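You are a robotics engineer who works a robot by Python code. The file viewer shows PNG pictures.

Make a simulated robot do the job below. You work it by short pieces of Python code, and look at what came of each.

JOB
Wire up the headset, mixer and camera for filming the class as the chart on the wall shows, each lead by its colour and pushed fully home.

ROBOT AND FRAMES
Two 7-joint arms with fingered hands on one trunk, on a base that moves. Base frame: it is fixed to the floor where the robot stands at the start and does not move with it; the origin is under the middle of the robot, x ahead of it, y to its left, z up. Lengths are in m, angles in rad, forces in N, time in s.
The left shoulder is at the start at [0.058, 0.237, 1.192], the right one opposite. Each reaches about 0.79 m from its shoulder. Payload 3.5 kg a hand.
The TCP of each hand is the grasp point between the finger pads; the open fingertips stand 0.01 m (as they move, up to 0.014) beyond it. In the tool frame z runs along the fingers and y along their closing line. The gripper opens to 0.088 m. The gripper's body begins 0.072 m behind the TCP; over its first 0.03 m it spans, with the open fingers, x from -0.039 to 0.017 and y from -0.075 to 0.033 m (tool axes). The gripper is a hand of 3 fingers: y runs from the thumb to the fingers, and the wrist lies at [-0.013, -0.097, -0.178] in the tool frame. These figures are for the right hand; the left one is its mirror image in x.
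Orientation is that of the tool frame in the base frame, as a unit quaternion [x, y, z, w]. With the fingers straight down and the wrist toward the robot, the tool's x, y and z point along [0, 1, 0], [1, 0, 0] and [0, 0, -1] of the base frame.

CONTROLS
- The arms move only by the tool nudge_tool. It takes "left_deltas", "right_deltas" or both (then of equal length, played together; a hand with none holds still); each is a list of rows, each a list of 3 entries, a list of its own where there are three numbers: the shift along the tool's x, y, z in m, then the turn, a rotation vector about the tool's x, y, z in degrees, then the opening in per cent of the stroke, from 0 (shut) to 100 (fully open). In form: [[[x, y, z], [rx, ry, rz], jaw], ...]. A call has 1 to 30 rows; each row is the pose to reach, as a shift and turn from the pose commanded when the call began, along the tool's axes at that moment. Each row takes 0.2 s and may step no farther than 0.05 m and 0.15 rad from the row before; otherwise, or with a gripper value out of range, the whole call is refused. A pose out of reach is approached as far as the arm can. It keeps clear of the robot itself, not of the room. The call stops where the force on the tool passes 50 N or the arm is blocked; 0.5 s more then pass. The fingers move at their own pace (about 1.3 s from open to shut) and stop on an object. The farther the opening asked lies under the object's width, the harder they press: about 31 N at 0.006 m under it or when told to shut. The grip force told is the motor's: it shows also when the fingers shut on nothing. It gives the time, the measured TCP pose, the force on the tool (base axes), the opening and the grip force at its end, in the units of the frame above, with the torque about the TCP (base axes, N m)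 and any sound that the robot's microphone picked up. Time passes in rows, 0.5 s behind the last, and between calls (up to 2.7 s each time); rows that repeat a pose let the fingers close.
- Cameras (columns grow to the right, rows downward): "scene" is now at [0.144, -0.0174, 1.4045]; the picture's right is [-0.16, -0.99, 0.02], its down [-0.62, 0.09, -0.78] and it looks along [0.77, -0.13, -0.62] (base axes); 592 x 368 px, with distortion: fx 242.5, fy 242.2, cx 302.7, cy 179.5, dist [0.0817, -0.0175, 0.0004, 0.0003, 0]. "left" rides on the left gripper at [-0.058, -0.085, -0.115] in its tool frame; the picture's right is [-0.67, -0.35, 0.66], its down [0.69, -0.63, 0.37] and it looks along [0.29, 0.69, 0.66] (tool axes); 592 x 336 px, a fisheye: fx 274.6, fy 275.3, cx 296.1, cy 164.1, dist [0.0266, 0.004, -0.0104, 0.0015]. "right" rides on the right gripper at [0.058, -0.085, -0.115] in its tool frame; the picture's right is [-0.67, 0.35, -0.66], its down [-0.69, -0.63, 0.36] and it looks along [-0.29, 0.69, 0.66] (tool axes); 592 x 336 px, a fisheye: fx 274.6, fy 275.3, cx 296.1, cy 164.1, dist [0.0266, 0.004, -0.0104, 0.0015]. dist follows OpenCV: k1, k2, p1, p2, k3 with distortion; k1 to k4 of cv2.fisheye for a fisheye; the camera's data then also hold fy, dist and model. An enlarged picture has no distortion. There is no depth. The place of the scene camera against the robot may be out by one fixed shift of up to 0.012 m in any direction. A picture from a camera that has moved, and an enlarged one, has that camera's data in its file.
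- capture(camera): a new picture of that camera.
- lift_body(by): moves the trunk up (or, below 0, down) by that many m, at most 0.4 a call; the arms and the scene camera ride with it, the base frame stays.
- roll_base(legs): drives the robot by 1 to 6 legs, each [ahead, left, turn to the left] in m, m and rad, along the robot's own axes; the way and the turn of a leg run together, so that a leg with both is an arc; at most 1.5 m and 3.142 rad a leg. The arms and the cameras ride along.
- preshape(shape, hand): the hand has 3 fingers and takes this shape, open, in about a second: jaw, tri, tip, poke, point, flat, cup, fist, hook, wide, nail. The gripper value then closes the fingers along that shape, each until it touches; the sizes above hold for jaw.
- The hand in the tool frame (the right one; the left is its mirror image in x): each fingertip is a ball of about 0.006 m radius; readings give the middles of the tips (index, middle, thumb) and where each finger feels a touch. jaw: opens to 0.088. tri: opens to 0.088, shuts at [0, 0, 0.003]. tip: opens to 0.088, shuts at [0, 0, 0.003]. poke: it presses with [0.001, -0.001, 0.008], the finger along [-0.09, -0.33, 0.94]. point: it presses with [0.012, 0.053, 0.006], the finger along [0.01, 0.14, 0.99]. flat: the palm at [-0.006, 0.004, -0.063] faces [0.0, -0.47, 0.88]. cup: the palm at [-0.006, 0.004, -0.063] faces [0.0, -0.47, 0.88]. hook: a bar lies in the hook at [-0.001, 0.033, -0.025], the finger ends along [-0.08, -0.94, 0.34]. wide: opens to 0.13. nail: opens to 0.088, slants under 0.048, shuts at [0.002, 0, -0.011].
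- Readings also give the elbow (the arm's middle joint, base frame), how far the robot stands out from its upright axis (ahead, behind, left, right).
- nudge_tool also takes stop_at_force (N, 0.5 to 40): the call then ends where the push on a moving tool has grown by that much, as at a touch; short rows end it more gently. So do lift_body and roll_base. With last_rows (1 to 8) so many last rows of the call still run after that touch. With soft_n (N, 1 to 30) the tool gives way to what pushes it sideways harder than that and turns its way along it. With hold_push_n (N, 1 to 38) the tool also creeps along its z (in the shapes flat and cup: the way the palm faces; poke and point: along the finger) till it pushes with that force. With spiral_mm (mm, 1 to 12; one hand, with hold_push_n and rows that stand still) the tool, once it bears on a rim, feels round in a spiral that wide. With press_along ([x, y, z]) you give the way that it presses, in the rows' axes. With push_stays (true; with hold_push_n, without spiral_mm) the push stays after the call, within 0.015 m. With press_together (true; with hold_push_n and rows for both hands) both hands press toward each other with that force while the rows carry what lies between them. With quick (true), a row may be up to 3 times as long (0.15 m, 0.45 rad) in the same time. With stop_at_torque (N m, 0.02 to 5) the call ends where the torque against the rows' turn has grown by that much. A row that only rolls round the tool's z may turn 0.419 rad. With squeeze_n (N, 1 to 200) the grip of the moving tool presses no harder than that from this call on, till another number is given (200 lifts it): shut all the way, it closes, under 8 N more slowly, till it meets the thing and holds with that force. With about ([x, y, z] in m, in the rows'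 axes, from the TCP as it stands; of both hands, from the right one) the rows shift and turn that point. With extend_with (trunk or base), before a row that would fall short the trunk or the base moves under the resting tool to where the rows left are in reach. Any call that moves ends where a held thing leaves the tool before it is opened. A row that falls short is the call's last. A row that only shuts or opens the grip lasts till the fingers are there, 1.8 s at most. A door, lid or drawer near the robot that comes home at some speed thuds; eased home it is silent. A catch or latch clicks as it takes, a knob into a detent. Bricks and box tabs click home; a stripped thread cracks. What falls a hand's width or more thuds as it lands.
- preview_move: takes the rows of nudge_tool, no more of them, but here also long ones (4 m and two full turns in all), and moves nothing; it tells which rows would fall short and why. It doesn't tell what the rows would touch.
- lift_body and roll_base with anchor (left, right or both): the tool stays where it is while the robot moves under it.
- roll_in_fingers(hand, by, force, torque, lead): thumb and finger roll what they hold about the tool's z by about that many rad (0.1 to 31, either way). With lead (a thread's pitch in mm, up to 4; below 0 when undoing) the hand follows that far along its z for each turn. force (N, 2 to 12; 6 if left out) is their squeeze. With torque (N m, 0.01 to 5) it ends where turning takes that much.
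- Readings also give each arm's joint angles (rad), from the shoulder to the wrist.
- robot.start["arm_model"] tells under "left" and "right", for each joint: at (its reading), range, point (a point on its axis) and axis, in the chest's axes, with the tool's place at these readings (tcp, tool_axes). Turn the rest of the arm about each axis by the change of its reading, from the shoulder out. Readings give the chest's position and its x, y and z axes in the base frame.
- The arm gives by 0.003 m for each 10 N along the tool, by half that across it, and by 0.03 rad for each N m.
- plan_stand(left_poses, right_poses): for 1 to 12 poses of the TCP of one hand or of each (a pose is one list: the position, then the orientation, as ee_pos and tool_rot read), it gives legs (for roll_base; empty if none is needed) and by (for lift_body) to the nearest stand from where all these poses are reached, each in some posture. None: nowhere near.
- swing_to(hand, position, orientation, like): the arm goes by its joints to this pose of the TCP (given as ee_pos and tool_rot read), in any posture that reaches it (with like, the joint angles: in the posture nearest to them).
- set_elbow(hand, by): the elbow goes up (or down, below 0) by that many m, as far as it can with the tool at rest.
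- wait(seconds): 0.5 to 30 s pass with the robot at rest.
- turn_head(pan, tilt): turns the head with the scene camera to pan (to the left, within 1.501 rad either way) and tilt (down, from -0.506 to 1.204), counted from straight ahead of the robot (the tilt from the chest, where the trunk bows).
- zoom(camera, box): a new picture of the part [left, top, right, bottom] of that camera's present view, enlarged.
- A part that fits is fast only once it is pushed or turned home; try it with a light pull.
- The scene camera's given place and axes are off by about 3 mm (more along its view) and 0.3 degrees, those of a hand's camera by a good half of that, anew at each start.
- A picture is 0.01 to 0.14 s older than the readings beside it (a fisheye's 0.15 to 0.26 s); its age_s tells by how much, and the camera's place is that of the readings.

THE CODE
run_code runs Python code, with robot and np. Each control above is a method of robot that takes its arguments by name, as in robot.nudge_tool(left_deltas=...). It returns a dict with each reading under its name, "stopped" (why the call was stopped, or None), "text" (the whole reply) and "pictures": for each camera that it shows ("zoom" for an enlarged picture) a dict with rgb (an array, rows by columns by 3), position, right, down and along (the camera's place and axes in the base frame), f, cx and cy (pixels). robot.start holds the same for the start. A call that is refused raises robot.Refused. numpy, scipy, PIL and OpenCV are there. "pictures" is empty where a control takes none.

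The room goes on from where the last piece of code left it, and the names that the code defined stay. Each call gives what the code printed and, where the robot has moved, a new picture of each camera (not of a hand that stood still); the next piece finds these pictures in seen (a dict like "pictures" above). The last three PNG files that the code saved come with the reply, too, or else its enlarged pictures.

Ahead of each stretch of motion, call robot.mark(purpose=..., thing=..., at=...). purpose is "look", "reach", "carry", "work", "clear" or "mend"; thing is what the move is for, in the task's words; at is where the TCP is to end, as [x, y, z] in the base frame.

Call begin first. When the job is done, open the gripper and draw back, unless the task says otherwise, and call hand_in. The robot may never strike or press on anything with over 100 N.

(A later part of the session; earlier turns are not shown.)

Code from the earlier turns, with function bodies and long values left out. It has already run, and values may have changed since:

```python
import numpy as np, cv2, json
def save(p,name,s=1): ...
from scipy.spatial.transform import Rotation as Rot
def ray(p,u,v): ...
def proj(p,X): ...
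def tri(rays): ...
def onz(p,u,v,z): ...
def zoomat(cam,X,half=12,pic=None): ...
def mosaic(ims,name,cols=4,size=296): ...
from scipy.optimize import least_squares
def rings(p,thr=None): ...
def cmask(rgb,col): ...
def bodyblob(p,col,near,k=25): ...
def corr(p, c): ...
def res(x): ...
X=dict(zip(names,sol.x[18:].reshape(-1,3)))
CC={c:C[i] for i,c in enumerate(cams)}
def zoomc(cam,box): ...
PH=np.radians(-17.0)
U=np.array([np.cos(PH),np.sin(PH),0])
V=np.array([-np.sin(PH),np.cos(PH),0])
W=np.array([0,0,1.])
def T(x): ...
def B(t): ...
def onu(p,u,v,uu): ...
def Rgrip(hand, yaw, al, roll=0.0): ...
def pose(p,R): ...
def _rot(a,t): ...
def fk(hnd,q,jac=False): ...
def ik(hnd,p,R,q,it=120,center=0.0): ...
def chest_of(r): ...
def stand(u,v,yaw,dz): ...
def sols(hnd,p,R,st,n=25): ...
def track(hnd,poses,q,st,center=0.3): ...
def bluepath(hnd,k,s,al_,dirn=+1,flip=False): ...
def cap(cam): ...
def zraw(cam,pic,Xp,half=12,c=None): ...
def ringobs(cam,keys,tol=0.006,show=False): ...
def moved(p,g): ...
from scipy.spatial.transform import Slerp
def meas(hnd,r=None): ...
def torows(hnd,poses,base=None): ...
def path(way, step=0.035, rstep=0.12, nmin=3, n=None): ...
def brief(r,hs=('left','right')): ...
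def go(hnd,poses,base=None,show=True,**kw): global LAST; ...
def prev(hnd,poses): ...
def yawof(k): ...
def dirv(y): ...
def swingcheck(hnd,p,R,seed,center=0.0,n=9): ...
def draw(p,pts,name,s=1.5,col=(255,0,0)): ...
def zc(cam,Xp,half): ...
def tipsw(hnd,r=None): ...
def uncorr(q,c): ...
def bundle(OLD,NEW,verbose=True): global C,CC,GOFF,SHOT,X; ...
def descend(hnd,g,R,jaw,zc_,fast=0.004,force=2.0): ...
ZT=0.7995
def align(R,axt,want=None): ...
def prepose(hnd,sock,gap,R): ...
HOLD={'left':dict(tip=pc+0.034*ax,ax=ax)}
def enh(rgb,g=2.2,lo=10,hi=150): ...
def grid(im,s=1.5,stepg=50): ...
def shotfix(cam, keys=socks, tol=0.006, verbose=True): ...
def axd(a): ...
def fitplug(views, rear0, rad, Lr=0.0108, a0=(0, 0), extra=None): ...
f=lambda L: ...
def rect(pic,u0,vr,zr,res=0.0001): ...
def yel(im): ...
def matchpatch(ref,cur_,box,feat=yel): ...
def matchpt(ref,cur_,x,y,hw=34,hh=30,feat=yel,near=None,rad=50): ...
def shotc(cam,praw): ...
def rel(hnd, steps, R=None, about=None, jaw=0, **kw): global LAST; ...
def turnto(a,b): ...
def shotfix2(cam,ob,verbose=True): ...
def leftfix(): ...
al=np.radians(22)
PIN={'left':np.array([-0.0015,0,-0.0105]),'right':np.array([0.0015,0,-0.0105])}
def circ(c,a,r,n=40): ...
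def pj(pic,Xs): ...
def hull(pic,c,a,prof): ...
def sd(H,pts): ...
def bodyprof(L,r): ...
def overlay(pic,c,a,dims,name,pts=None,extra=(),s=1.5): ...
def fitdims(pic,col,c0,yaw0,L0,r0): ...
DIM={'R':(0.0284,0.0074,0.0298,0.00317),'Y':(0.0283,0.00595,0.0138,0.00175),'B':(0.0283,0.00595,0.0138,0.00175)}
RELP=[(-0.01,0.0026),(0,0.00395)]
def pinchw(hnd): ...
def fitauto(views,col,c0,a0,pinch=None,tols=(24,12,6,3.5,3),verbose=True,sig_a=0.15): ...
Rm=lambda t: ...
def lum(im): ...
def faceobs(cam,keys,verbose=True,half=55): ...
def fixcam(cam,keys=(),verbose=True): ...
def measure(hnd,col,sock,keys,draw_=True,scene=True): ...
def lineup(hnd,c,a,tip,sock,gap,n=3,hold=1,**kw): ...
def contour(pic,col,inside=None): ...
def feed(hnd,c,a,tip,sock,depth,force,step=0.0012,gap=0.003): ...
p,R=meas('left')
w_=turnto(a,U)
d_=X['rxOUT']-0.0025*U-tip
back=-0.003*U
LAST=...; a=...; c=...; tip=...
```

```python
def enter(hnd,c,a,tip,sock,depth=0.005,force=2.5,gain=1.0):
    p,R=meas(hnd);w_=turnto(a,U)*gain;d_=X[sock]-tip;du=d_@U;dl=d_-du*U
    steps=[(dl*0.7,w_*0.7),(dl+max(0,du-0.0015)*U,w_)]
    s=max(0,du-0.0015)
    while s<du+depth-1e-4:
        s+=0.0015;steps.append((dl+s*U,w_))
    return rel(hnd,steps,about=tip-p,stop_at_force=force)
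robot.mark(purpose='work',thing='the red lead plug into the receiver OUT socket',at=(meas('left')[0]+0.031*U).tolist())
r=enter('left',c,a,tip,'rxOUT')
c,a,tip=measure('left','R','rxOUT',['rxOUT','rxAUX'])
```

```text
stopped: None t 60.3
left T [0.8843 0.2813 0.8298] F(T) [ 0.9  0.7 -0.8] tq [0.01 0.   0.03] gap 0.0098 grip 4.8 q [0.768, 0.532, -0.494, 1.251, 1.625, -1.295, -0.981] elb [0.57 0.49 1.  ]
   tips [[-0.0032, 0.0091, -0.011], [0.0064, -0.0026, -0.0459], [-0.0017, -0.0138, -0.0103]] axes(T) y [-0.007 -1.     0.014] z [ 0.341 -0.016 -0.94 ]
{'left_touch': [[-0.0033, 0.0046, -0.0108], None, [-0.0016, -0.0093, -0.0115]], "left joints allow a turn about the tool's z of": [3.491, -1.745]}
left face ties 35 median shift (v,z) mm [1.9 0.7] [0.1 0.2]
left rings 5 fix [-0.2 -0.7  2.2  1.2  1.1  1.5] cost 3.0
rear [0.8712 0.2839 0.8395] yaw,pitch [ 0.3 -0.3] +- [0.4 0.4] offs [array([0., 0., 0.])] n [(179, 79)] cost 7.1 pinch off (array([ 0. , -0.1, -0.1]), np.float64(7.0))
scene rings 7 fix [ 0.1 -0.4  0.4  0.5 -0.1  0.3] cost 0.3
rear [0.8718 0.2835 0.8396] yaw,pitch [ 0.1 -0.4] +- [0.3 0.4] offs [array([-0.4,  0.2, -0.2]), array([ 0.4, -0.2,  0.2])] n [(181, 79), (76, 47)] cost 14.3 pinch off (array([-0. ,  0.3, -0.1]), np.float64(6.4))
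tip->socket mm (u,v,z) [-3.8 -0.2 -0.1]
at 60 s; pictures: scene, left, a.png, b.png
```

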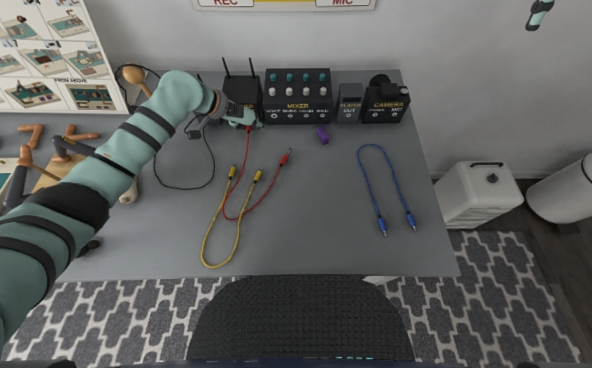

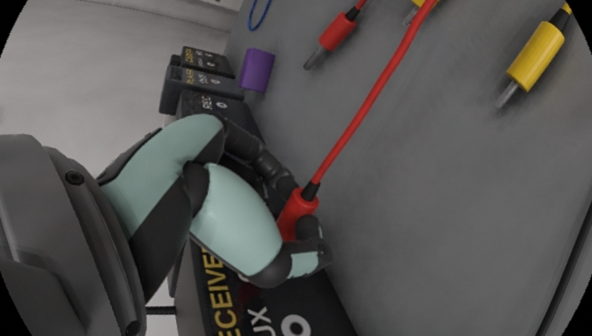

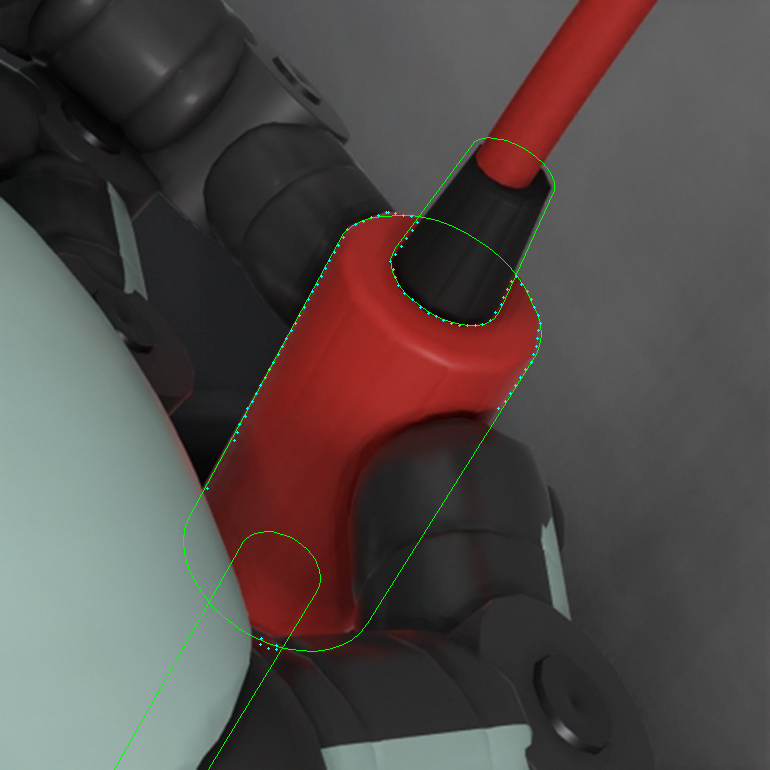

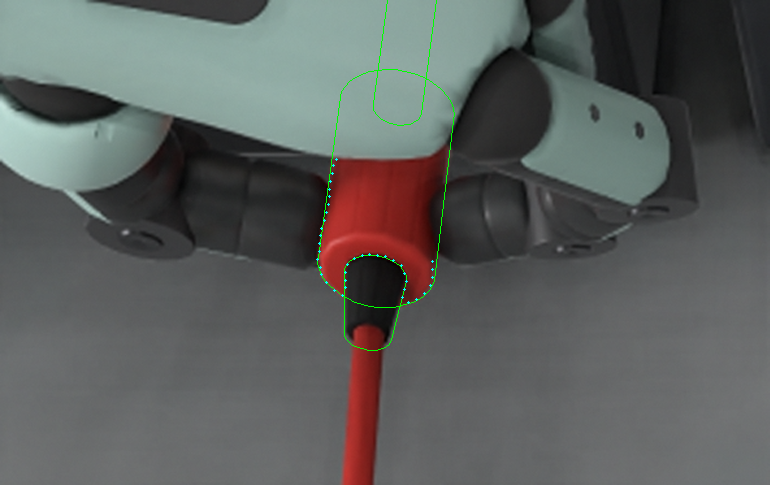

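```python
r=rel('left',[(U*0.0015*i,np.zeros(3)) for i in range(1,22)],stop_at_force=14,squeeze_n=28)
print(r.get('heard'))
c,a,tip=measure('left','R','rxOUT',['rxOUT','rxAUX'])
```

```text
stopped: stopped in row 16 (left hand): the force on the tool changed by as much as was asked; the commanded pose now lies on the row's line, as far along as the tool got t 63.9
left T [0.9023 0.2818 0.8301] F(T) [-6.   0.9 -0.4] tq [-0.03 -0.03 -0.04] gap 0.0084 grip 27.7 q [0.822, 0.497, -0.487, 1.129, 1.642, -1.293, -1.051] elb [0.58 0.48 1.  ]
   tips [[-0.0033, 0.0077, -0.0107], [0.0072, -0.0022, -0.0487], [-0.0029, -0.0123, -0.0112]] axes(T) y [-0.011 -1.     0.013] z [ 0.343 -0.016 -0.939]
{'left_touch': [[-0.0015, 0.0044, -0.0097], None, [-0.0035, -0.009, -0.0119]], "left joints allow a turn about the tool's z of": [1.047, -1.745], 'stopped in row 16 (left hand)': "the force on the tool changed by as much as was asked; the commanded pose now lies on the row's line, as far along as the tool got"}
None
left face ties 34 median shift (v,z) mm [ 1.1 -0.8] [0.1 0.3]
left rings 6 fix [-1.1 -0.1  1.6  0.5  0.3  0.8] cost 2.3
rear [0.8884 0.2821 0.8387] yaw,pitch [ 0.3 -1.2] +- [0.3 0.4] offs [array([-0. , -0.2, -0.1])] n [(205, 77)] cost 7.3 pinch off (array([0. , 2.2, 0.9]), np.float64(7.9))
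scene rings 7 fix [ 0.1 -0.4  0.3  0.6 -0.1  0.3] cost 0.2
rear [0.8883 0.2824 0.8388] yaw,pitch [ 0.4 -1.2] +- [0.3 0.3] offs [array([ 0. , -0.3, -0.1]), array([-0. ,  0.2,  0. ])] n [(203, 77), (80, 47)] cost 14.3 pinch off (array([0. , 1.9, 0.7]), np.float64(8.0))
tip->socket mm (u,v,z) [-20.3   0.7   1.5]
at 64 s; pictures: scene, left, a.png, b.png
```

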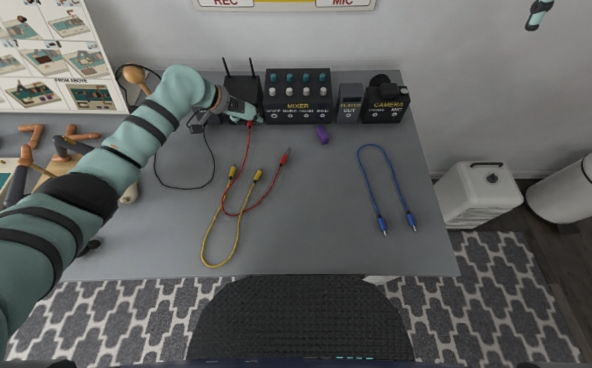

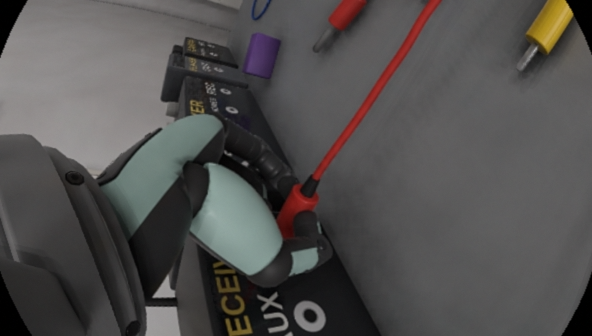

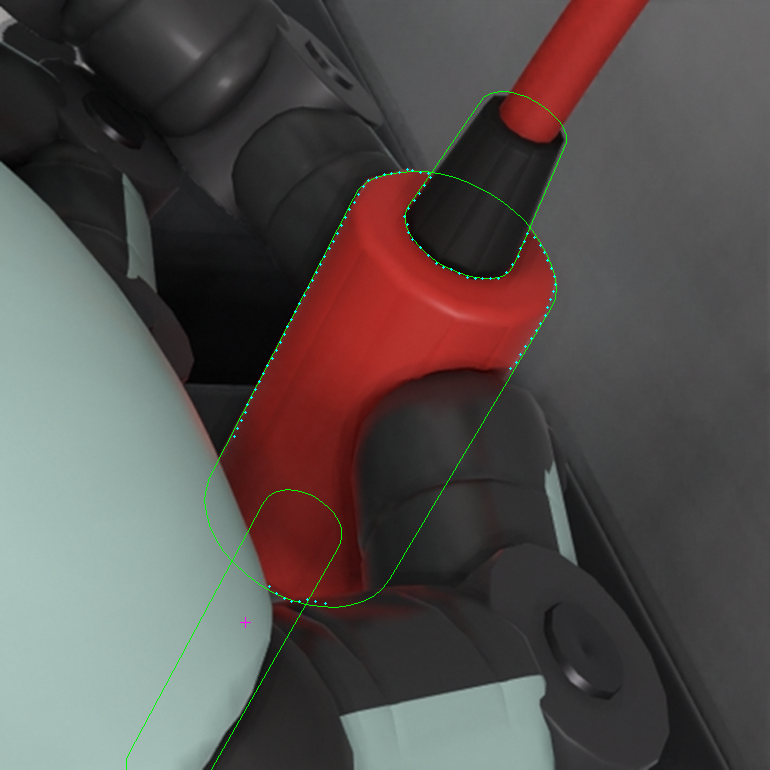

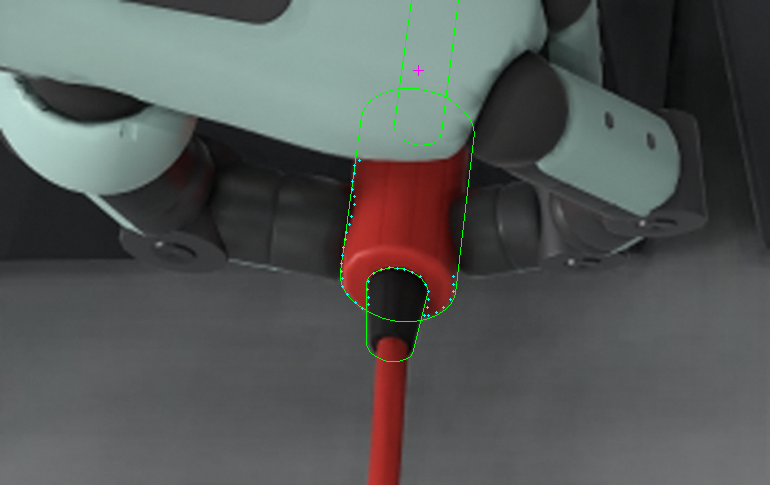

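```python
r=rel('left',[(U*0.0012*i+V*0.0006,np.zeros(3)) for i in range(1,17)],stop_at_force=20,squeeze_n=200)
print(r.get('heard'))
c,a,tip=measure('left','R','rxOUT',['rxOUT','rxAUX'])
```

```text
stopped: None t 67.6
left T [0.9153 0.2808 0.8289] F(T) [-24.5   1.8  -3.8] tq [ 0.01 -0.24 -0.13] gap 0.0085 grip 30.5 q [0.88, 0.463, -0.476, 1.0, 1.662, -1.295, -1.124] elb [0.6  0.47 1.01]
   tips [[-0.0032, 0.0089, -0.0109], [0.0072, -0.0022, -0.0487], [-0.0049, -0.0114, -0.0128]] axes(T) y [-0.015 -1.     0.011] z [ 0.34  -0.015 -0.94 ]
{'left_touch': [[-0.0017, 0.0056, -0.0095], None, [-0.0054, -0.0082, -0.0132]], "left joints allow a turn about the tool's z of": [0.698, -1.92], 'heard': 'snap'}
snap
left face ties 21 median shift (v,z) mm [ 1.5 -0.3] [0.1 0.1]
left rings 7 fix [-0.7 -1.   0.8  0.9  1.5  2.3] cost 2.7
rear [0.8982 0.2825 0.839 ] yaw,pitch [ 1.3 -0.6] +- [0.4 0.4] offs [array([-0.,  0.,  0.])] n [(215, 77)] cost 9.9 pinch off (array([ 0. , -0.5, -0.5]), np.float64(9.9))
scene rings 7 fix [ 0.1 -0.4  0.4  0.6 -0.1  0.4] cost 0.3
rear [0.8981 0.2827 0.8391] yaw,pitch [ 1.  -0.8] +- [0.2 0.3] offs [array([-0. ,  0. ,  0.1]), array([ 0.,  0., -0.])] n [(213, 78), (93, 47)] cost 16.3 pinch off (array([ 0. , -0.6, -0.6]), np.float64(10.0))
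tip->socket mm (u,v,z) [-30.1  -0.3   0.8]
at 68 s; pictures: scene, left, a.png, b.png
```

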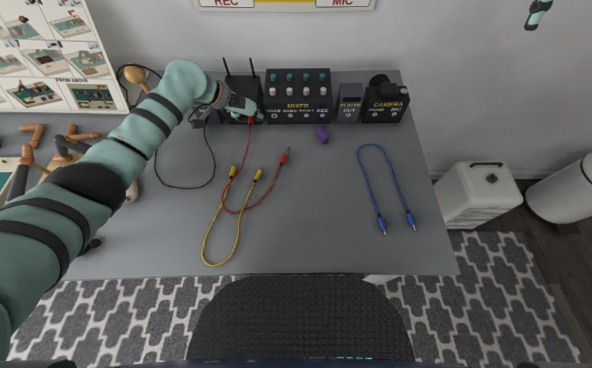

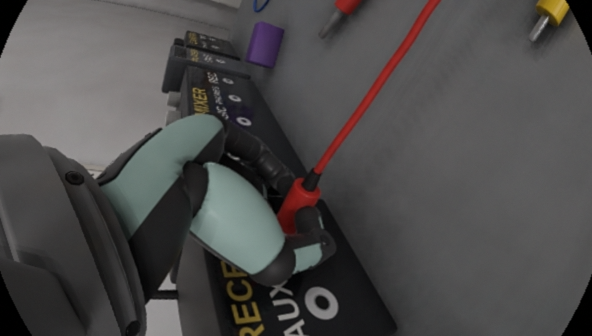

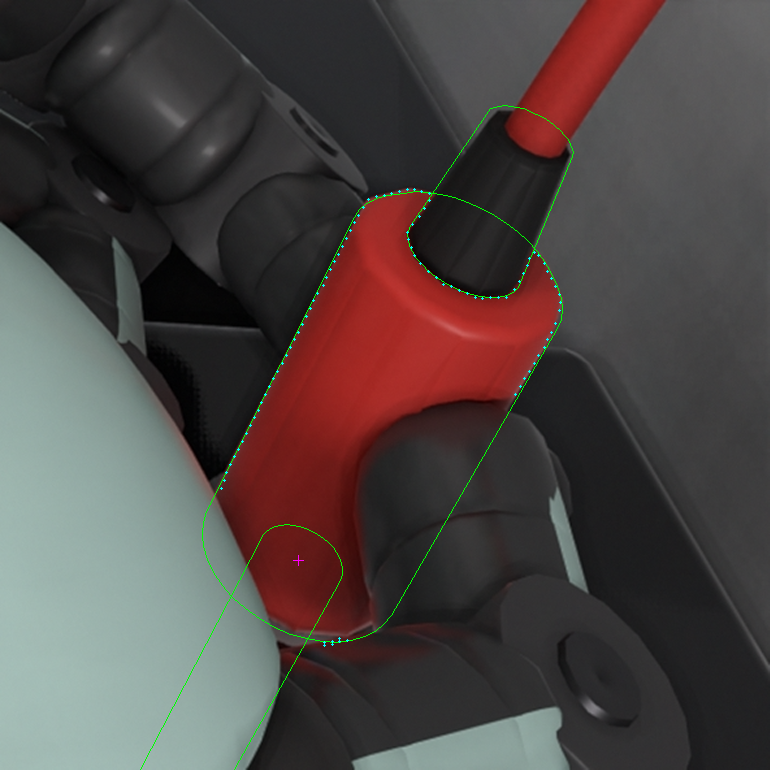

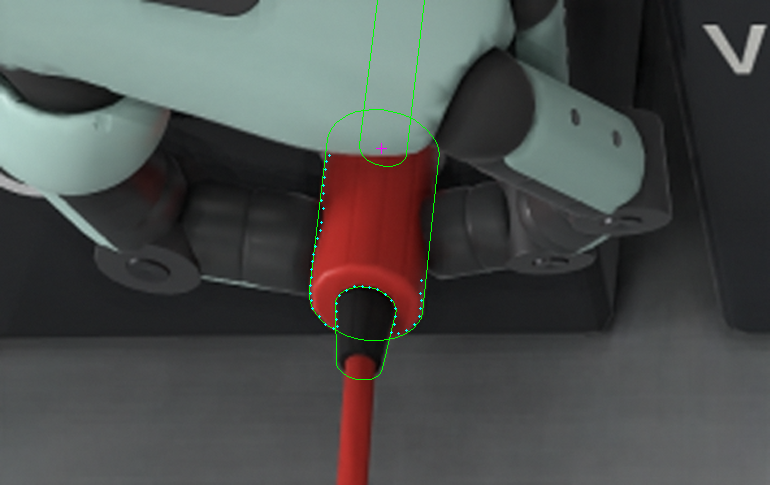

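```python
def lying(cam,col,guess,yaw,half=14,name='a.png',cfix=None,s=1.3):
    L,r_,Lp,rp=DIM[col]
    pic=corr(zraw(cam,cap(cam),guess,half),CC[cam] if cfix is None else cfix)
    z0=ZT+r_
    m=cmask(pic['rgb'],col);k=max(5,int(1.1*r_*pic['f']/np.linalg.norm(guess-pic['position'])))|1
    mo=cv2.morphologyEx(m,cv2.MORPH_OPEN,cv2.getStructuringElement(cv2.MORPH_ELLIPSE,(k,k)))
    n,lab,st_,cen=cv2.connectedComponentsWithStats(mo);i=1+np.argmin(np.linalg.norm(cen[1:]-proj(pic,guess),axis=1))
    mid=onz(pic,*cen[i],z0);x=np.r_[(mid-dirv(yaw)*L/2)[:2],yaw]
    mk=lambda x:(np.r_[x[:2],z0],dirv(x[2]))
    q=contour(pic,col,hull(pic,*mk(x),[(-0.002,r_+0.003),(L+0.002,r_+0.003)])[0])
    for tol in (25,12,6,3):
        c,a=mk(x);d=sd(hull(pic,c,a,bodyprof(L,r_))[0],q);dr=sd(hull(pic,c,a,RELP)[0],q);qq=q[(d+0.5>-tol)&(d<30)&(dr>2)]
        x=least_squares(lambda y:sd(hull(pic,*mk(y-1),bodyprof(L,r_))[0],qq)+0.5,x+1,x_scale=[1e-3,1e-3,0.03],diff_step=1e-6,loss='soft_l1').x-1
    c,a=mk(x);print(cam,col,'rear',T(c),'yaw(T)',np.degrees(x[2]-PH).round(1))
    if name: overlay(pic,c,a,DIM[col],name,qq,s=s)
    return c,x[2]
cs=fixcam('scene');sc=corr(cap('scene'),cs)
cR1,yR1=lying('scene','R',onz(sc,284,158,0.807),PH-np.radians(20),cfix=cs)
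zs=corr(robot.zoom(camera='scene',box=[180,110,330,275])['pictures']['zoom'],cs);save(zs,'b.png',1.5)
```

```text
scene rings 7 fix [ 0.1 -0.4  0.4  0.6 -0.1  0.4] cost 0.3
scene R rear [0.7835 0.1937 0.807 ] yaw(T) -20.9
at 68 s; pictures: a.png, b.png
```

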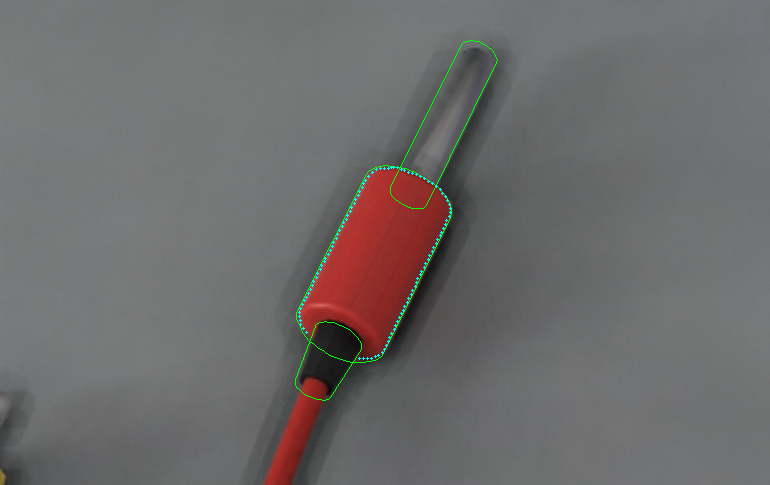

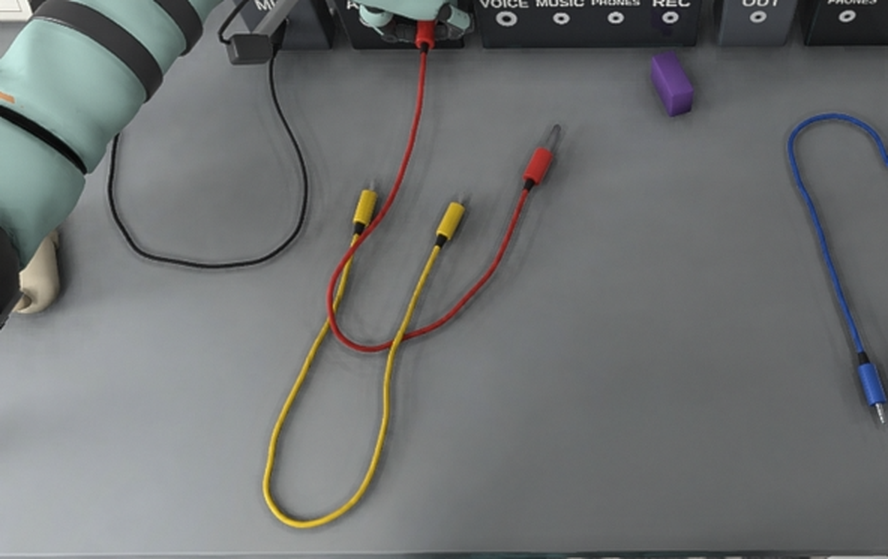

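```python
def release(hnd,unload,jaw=34,up=0.025):
    z3=np.zeros(3);b=-U*unload
    return rel(hnd,[(b,z3,0),(b-U*0.001,z3,jaw*0.5),(b-U*0.002,z3,jaw),(b-U*0.002,z3,jaw),(b-U*0.003,z3,jaw),(b-U*0.005+W*0.008,z3,jaw),(b-U*0.013+W*up,z3,jaw)])
def grasp_pose(hnd,c,yaw,s=0.010):
    Rg=Rgrip(hnd,yaw,al);g=c+dirv(yaw)*s;return g-Rg@PIN[hnd],Rg
robot.mark(purpose='clear',thing='the red lead plug',at=B([0.895,0.281,0.855]).tolist())
r=release('left',0.004)
tg,Rg=grasp_pose('left',cR1,yR1)
p,R=meas('left');hov=tg+W*0.022
pl=path([(p,R,34),(B([0.845,0.225,0.862]),Slerp([0,1],Rot.from_matrix([R,Rg]))(0.6).as_matrix(),34),(hov+W*0.015,Rg,34),(hov,Rg,34)],step=0.025)
robot.mark(purpose='reach',thing='the other red lead plug',at=tg.tolist())
r=go('left',pl)
cR1b,yR1b=lying('left','R',cR1+dirv(yR1)*0.014,yR1,half=60)
save(zc('scene',X['rxOUT']-U*0.015,12),'b.png')
```

```text
stopped: None t 70.3
left T [0.9073 0.2824 0.8559] F(T) [-0.6 -0.3 -1.1] tq [-0.01 -0.    0.02] gap 0.0307 grip 0.0 q [0.85, 0.527, -0.483, 1.175, 1.665, -1.339, -0.983] elb [0.59 0.48 1.02]
   tips [[-0.0013, 0.021, -0.0112], [0.007, -0.0031, -0.0391], [-0.0022, -0.0218, -0.0109]] axes(T) y [-0.007 -1.     0.014] z [ 0.342 -0.015 -0.939]
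{"left joints allow a turn about the tool's z of": [1.222, -1.92]}
stopped: None t 72.5
left T [0.7982 0.1864 0.8208] F(T) [-0.7  0.5  0.8] tq [-0.03 -0.02  0.01] gap 0.0307 grip 0.1 q [0.7, 0.466, -0.63, 1.485, 1.635, -1.375, -1.028] elb [0.55 0.47 0.97]
   tips [[-0.0013, 0.021, -0.0112], [0.0078, -0.0028, -0.0399], [-0.0022, -0.0218, -0.0109]] axes(T) y [-0.359 -0.933  0.001] z [ 0.345 -0.134 -0.929]
{"left joints allow a turn about the tool's z of": [4.538, -1.571]}
left R rear [0.7836 0.1953 0.807 ] yaw(T) -21.4
at 73 s; pictures: scene, left, a.png, b.png
```

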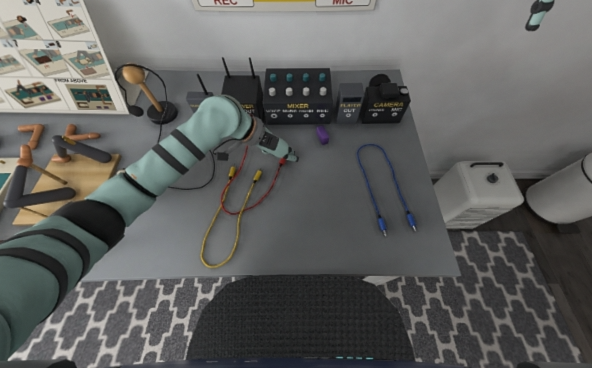

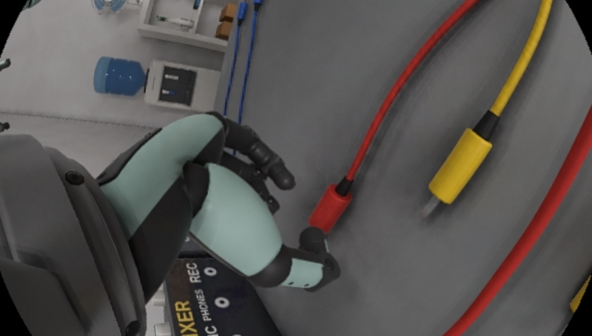

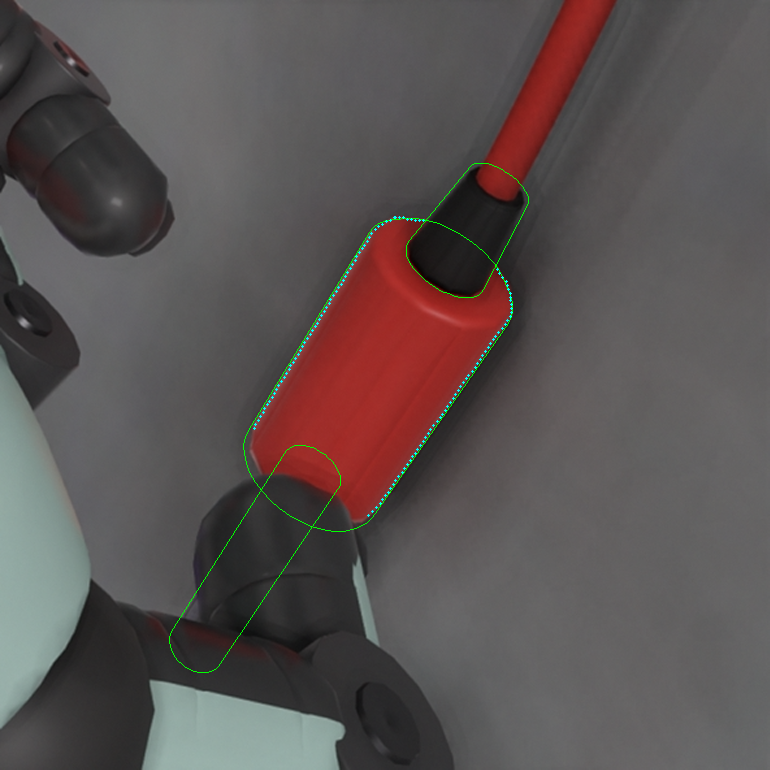

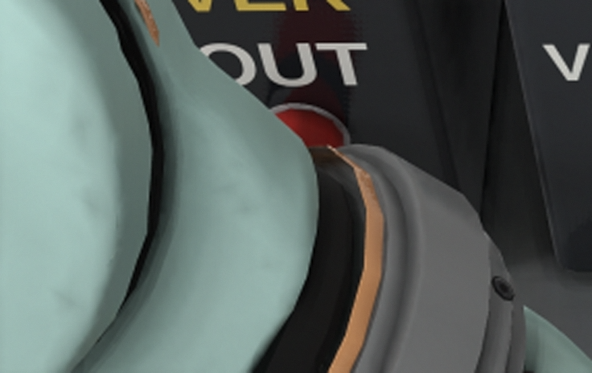

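```python
def pick(hnd,col,c,yaw,jaw,s=0.010,sq=12):
    global LAST
    tg,Rg=grasp_pose(hnd,c,yaw,s)
    r=descend(hnd,tg,Rg,jaw,0.797)
    p,R=meas(hnd)
    assert p[2]<0.7995,'touched too high'
    r=robot.nudge_tool(**{hnd+'_deltas':[[[0,0,0],[0,0,0],0]]*3},squeeze_n=sq,hold_push_n=3,press_along=(R.T@-W).tolist());LAST=r;brief(r,(hnd,))
    t=r.get(hnd+'_touch');assert t and t[0] and t[2],'no touch'
    p,R=meas(hnd);pw=pinchw(hnd);zh=zc(hnd,pw,48)
    c2,a2,info=fitauto([(zh,4,0.0007)],col,pw-0.008*dirv(yaw),dirv(yaw),pinch=pw)
    overlay(zh,c2+info[0][1],a2,DIM[col],'c.png',info[0][0],s=1)
    L,r_,Lp,rp=DIM[col]
    HOLD[hnd]=dict(tip=R.T@(c2+a2*(L+Lp)-p),ax=R.T@a2,rear=R.T@(c2-p));print(HOLD[hnd])
pick('left','R',cR1b,yR1b,34,s=0.0105)
p,R=meas('left')
pp,Rp=prepose('left','VOICE',0.008,R);pp[2]+=0.001
sl=Slerp([0,1],Rot.from_matrix([R,Rp]));Rm=lambda t:sl(t).as_matrix()
pl=[(p+W*0.006,R,0)]+path([(p+W*0.006,R,0),(p+W*0.027+U*0.012,Rm(0.25),0),(pp-U*0.025,Rp,0),(pp,Rp,0)],step=0.018)
robot.mark(purpose='carry',thing='the red lead plug to the mixer VOICE socket',at=pp.tolist())
r=go('left',pl+[pl[-1]]*2)
c,a,tip=measure('left','R','VOICE',['VOICE','rxOUT'])
```

```text
stopped: stopped in row 10 (left hand): the force on the tool changed by as much as was asked; the commanded pose now lies on the row's line, as far along as the tool got t 75.0
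left T [0.7954 0.1914 0.797 ] F(T) [-0.1 -0.6  0.8] tq [0.01 0.02 0.01] gap 0.0303 grip 0.0 q [0.668, 0.449, -0.627, 1.438, 1.62, -1.339, -1.115] elb [0.54 0.47 0.96]
   tips [[-0.0013, 0.021, -0.0112], [0.0078, -0.0028, -0.0399], [-0.0012, -0.0226, -0.011]] axes(T) y [-0.364 -0.932  0.001] z [ 0.352 -0.139 -0.926]
{'left_touch': [[-0.0045, 0.018, -0.0045], None, [-0.0063, -0.0185, -0.0044]], "left joints allow a turn about the tool's z of": [4.538, -1.571], 'stopped in row 10 (left hand)': "the force on the tool changed by as much as was asked; the commanded pose now lies on the row's line, as far along as the tool got"}
stopped: None t 77.0
left T [0.7955 0.1913 0.7968] F(T) [0.  0.3 1.4] tq [-0.02  0.01  0.01] gap 0.0107 grip 5.6 q [0.668, 0.447, -0.628, 1.435, 1.62, -1.337, -1.117] elb [0.54 0.47 0.96]
   tips [[-0.0027, 0.0087, -0.011], [0.007, -0.0027, -0.0472], [-0.0013, -0.0146, -0.0119]] axes(T) y [-0.364 -0.932  0.001] z [ 0.352 -0.139 -0.926]
{'left_mean force': [0.35, 0.21, 1.43], 'left_touch': [[-0.0037, 0.0056, -0.0103], None, [-0.0022, -0.0089, -0.0117]], 'right_mean force': [-0.12, 0.02, 0.21], "left joints allow a turn about the tool's z of": [4.538, -1.571]}
rear [0.7847 0.1989 0.8069] yaw,pitch [-19.8  -0.1] +- [0.4 0.4] offs [array([0.1, 0.3, 0.2])] n [(193, 81)] cost 8.5 pinch off (array([-0.5, -1.5, -1. ]), np.float64(5.9))
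{'tip': array([ 0.0462, -0.0046,  0.0081]), 'ax': array([ 0.9249, -0.0266,  0.3794]), 'rear': array([-0.0081, -0.0031, -0.0142])}
stopped: None t 79.5
left T [0.8726 0.21   0.8292] F(T) [-0.3  0.4 -0.7] tq [-0.03 -0.02  0.  ] gap 0.0106 grip 5.6 q [0.784, 0.435, -0.572, 1.311, 1.459, -1.222, -0.874] elb [0.57 0.46 0.99]
   tips [[-0.0027, 0.0087, -0.011], [0.0075, -0.0025, -0.0487], [-0.0013, -0.0146, -0.0119]] axes(T) y [-0.03  -1.     0.006] z [ 0.377 -0.017 -0.926]
{'left_mean force': [-0.03, 0.01, -0.38], 'left_touch': [[-0.0031, 0.0056, -0.0111], None, [-0.0015, -0.009, -0.0115]], 'right_mean force': [-0.05, 0.18, -0.39], "left joints allow a turn about the tool's z of": [3.665, -1.396]}
left face ties 8 median shift (v,z) mm [1.3 0.9] [0.1 0.1]
left rings 2 fix [ 0.2 -0.6  1.6 -0.2  0.1 -0.3] cost 1.0
rear [0.86   0.2129 0.839 ] yaw,pitch [-0.7  1.8] +- [0.4 0.4] offs [array([-0. ,  0.1,  0. ])] n [(179, 78)] cost 6.8 pinch off (array([ 0. , -0.9, -0.4]), np.float64(6.3))
scene rings 6 fix [ 0.1 -0.4  0.3  0.5 -0.1  0.2] cost 0.2
rear [0.8603 0.2125 0.8388] yaw,pitch [-0.7  1.9] +- [0.4 0.4] offs [array([-0.1,  0.2,  0. ]), array([ 0.1, -0.2,  0. ])] n [(186, 78), (60, 45)] cost 12.4 pinch off (array([ 0. , -0.5, -0.2]), np.float64(6.0))
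tip->socket mm (u,v,z) [ 7.4  4.7 -1.5]
at 79 s; pictures: scene, left, c.png, a.png, b.png
```

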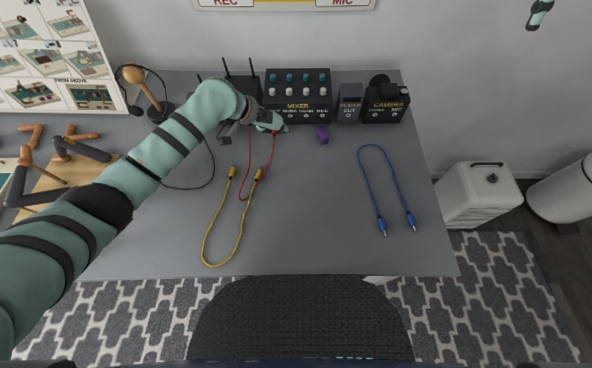

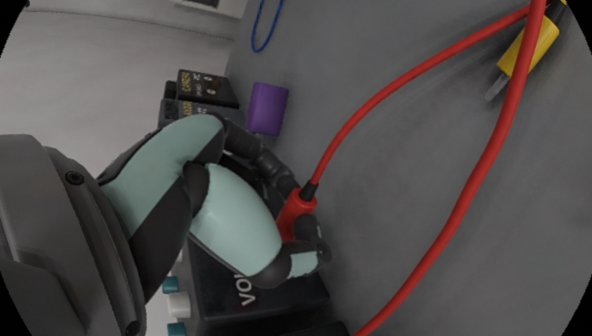

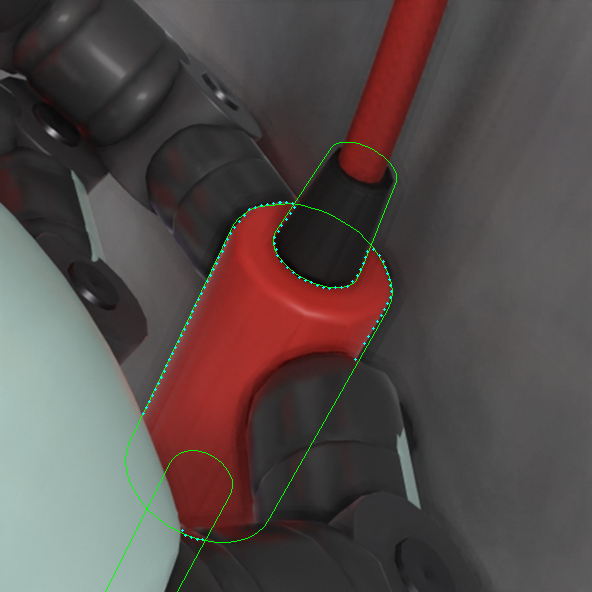

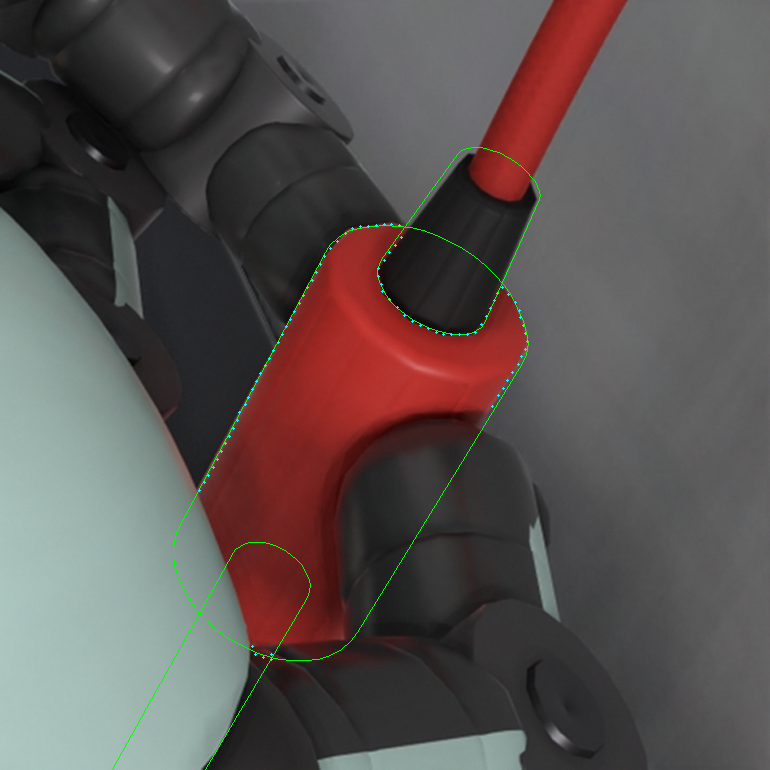

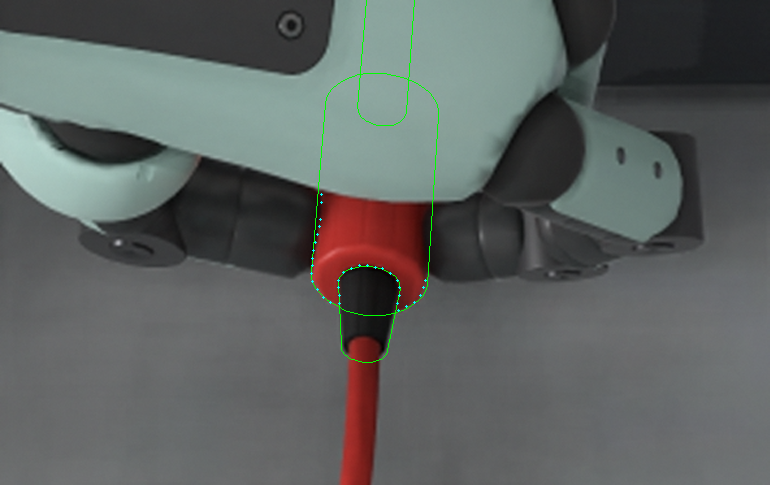

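```python
robot.mark(purpose='work',thing='the red lead plug into the mixer VOICE socket',at=(meas('left')[0]+0.038*U).tolist())
r=enter('left',c,a,tip,'VOICE')
c,a,tip=measure('left','R','VOICE',['VOICE','rxOUT'])
zs=corr(robot.zoom(camera='scene',box=[195,130,305,230])['pictures']['zoom'],cs);save(zs,'c.png',1.5)
```

```text
stopped: None t 81.7
left T [0.885  0.216  0.8279] F(T) [-0.1  0.9  0.3] tq [ 0.01 -0.01 -0.04] gap 0.0104 grip 5.7 q [0.826, 0.424, -0.565, 1.223, 1.504, -1.241, -0.897] elb [0.58 0.46 0.99]
   tips [[-0.0027, 0.0087, -0.011], [0.0075, -0.0025, -0.0487], [-0.0013, -0.0146, -0.0119]] axes(T) y [-0.017 -1.     0.005] z [ 0.346 -0.011 -0.938]
{'left_touch': [[-0.0032, 0.0061, -0.0108], None, [-0.0021, -0.0089, -0.0122]], "left joints allow a turn about the tool's z of": [1.222, -1.571]}
left rings 3 fix [ 0.  -1.3 -0.   0.4  0.8  0.7] cost 1.1
rear [0.8717 0.2203 0.8384] yaw,pitch [-1.1  0.8] +- [0.4 0.4] offs [array([0. , 0.2, 0.1])] n [(190, 78)] cost 10.6 pinch off (array([-0. , -2.6, -0.7]), np.float64(6.9))
scene rings 6 fix [ 0.1 -0.4  0.3  0.5 -0.1  0.2] cost 0.2
rear [0.873  0.2186 0.8373] yaw,pitch [1.4 3.2] +- [0.5 0.5] offs [array([-0.3,  0.3, -0.2]), array([ 0.3, -0.2,  0.2])] n [(192, 36), (66, 44)] cost 13.9 pinch off (array([ 0. , -1.2,  0.2]), np.float64(5.6))
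tip->socket mm (u,v,z) [-5.2 -3.5 -1.2]
at 82 s; pictures: scene, left, a.png, b.png, c.png
```

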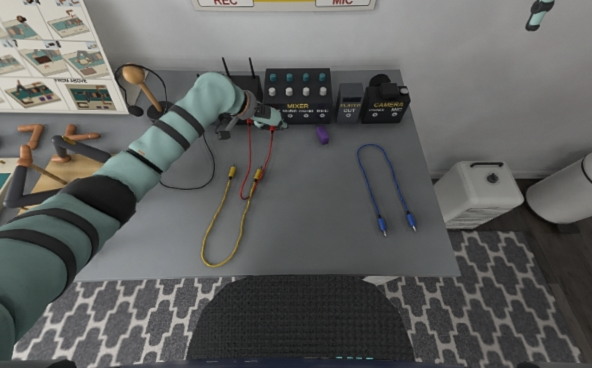

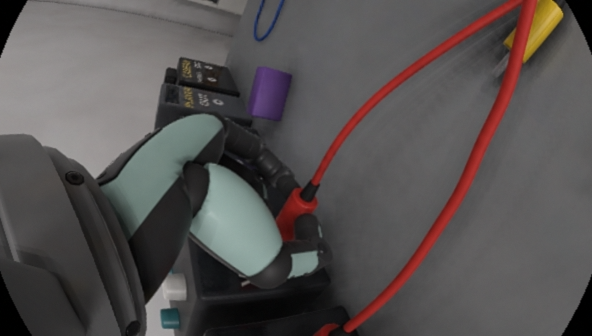

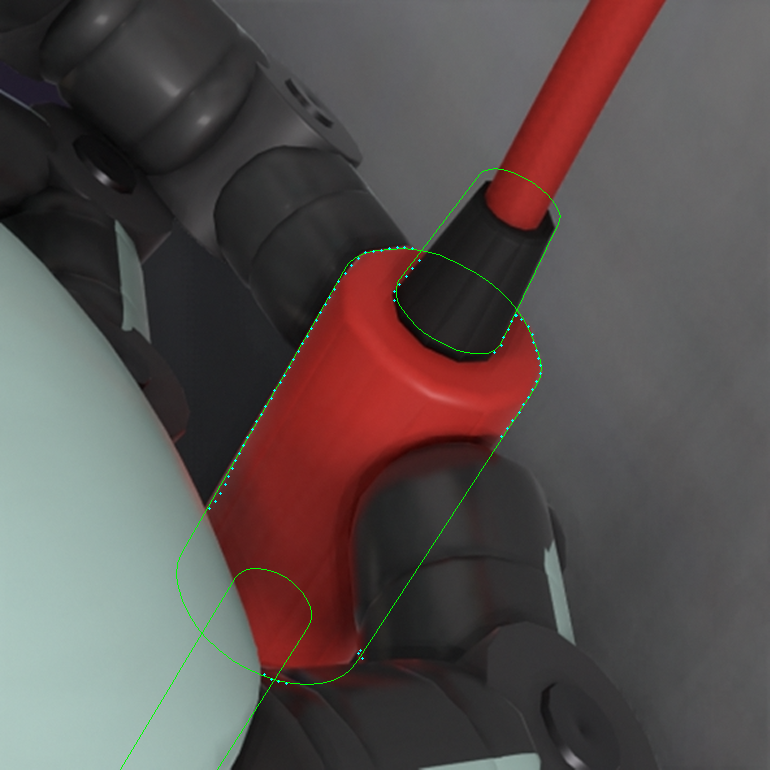

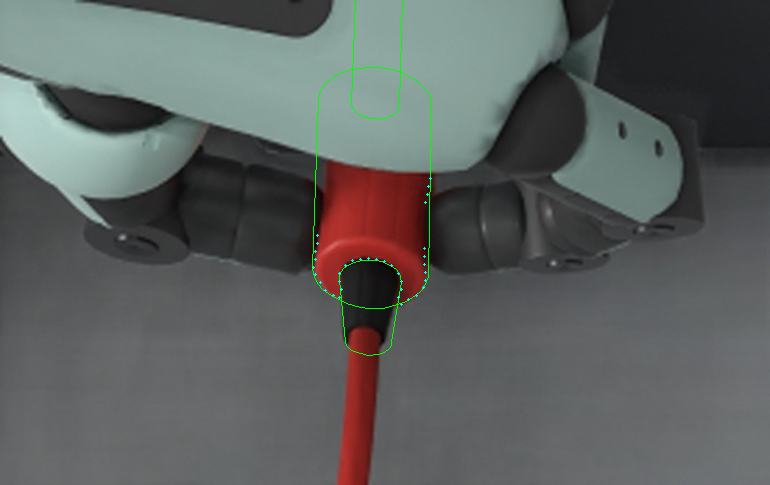

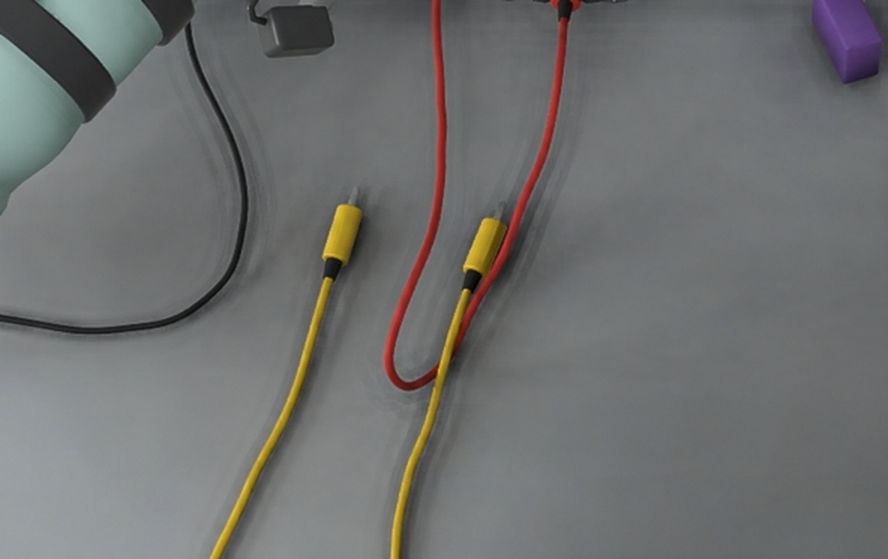

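```python
dl=-0.0015*V+0.001*W
r=rel('left',[(U*0.0015*i+dl*min(1,i/3),np.zeros(3)) for i in range(1,22)],stop_at_force=22,squeeze_n=200)
print(r.get('heard'))
p,R=meas('left');HOLD['left']['ax']=R.T@U;HOLD['left']['rear']=R.T@(pinchw('left')-0.008*U-p)
c,a,tip=measure('left','R','VOICE',['VOICE','rxOUT'])
```

```text
stopped: None t 86.0
left T [0.9126 0.2151 0.8298] F(T) [-15.3  -2.1  -3.5] tq [-0.01 -0.12 -0.08] gap 0.0081 grip 30.9 q [0.92, 0.367, -0.543, 1.016, 1.548, -1.232, -1.021] elb [0.6  0.43 1.01]
   tips [[-0.0027, 0.0087, -0.011], [0.0072, -0.0012, -0.0504], [-0.0039, -0.0118, -0.0119]] axes(T) y [-0.02  -1.     0.002] z [ 0.347 -0.009 -0.938]
{'left_touch': [[-0.0025, 0.0068, -0.0097], None, [-0.0041, -0.0085, -0.0126]], "left joints allow a turn about the tool's z of": [0.698, -1.745], 'heard': 'snap'}
snap
left rings 4 fix [ 0.3 -0.2  0.2 -0.1  0.8  0.4] cost 0.2
rear [0.8973 0.2169 0.84  ] yaw,pitch [ 0.1 -1.3] +- [0.4 0.4] offs [array([0. , 0.1, 0. ])] n [(186, 78)] cost 5.8 pinch off (array([-0. , -0.8, -0.7]), np.float64(8.3))
scene rings 5 fix [ 0.1 -0.3  0.3  0.5 -0.1  0.1] cost 0.2
rear [0.8977 0.2163 0.8397] yaw,pitch [ 0.1 -1.2] +- [0.3 0.3] offs [array([-0.1,  0.3,  0. ]), array([ 0.1, -0.3, -0. ])] n [(189, 78), (80, 48)] cost 11.9 pinch off (array([-0. , -0.2, -0.4]), np.float64(7.9))
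tip->socket mm (u,v,z) [-30.    0.1   0.9]
at 86 s; pictures: scene, left, a.png, b.png
```

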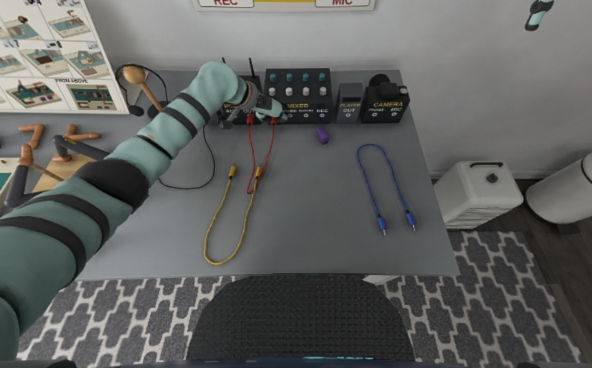

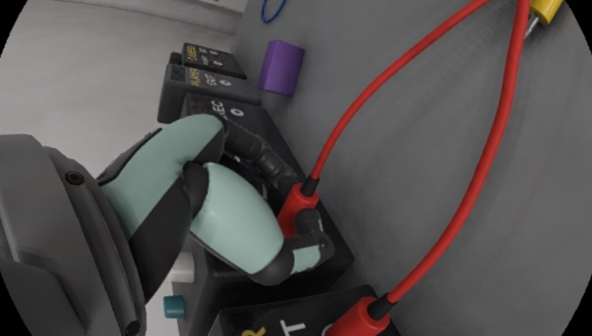

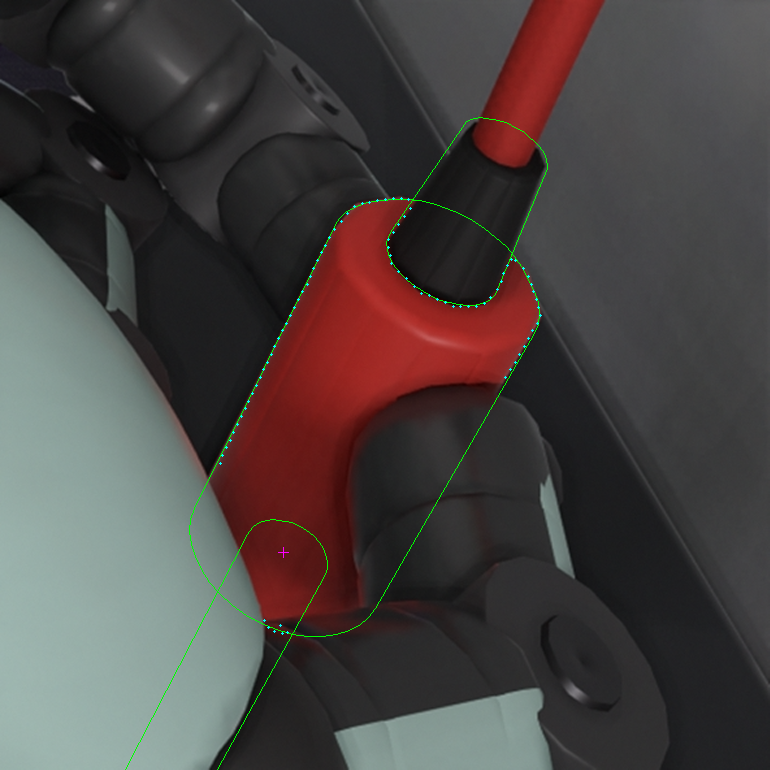

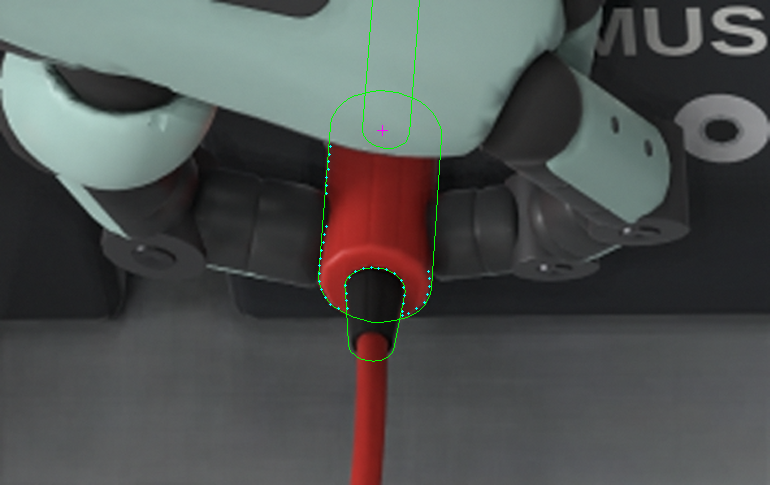

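```python
cs=fixcam('scene')
zs=corr(robot.zoom(camera='scene',box=[215,150,285,210])['pictures']['zoom'],cs);save(zs,'a.png',1.5)
sc=corr(cap('scene'),cs)
cY1,yY1=lying('scene','Y',onz(sc,232,171,0.8055),PH-np.radians(8),cfix=cs,name=None)
cY2,yY2=lying('scene','Y',onz(sc,258,172,0.8055),PH-np.radians(12),cfix=cs,name='b.png')
cB1,yB1=lying('scene','B',X['B1'],yawof('B1'),cfix=cs,name='c.png')
cB2,yB2=lying('scene','B',X['B2'],yawof('B2'),cfix=cs,name=None)
```

```text
scene rings 5 fix [ 0.1 -0.3  0.3  0.5 -0.1  0.1] cost 0.2
scene Y rear [0.7459 0.3242 0.8054] yaw(T) -7.4
scene Y rear [0.7441 0.2547 0.8054] yaw(T) -7.6
scene B rear [ 0.6285 -0.0484  0.8054] yaw(T) 188.4
scene B rear [ 0.6388 -0.1176  0.8054] yaw(T) 188.5
at 86 s; pictures: a.png, b.png, c.png
```

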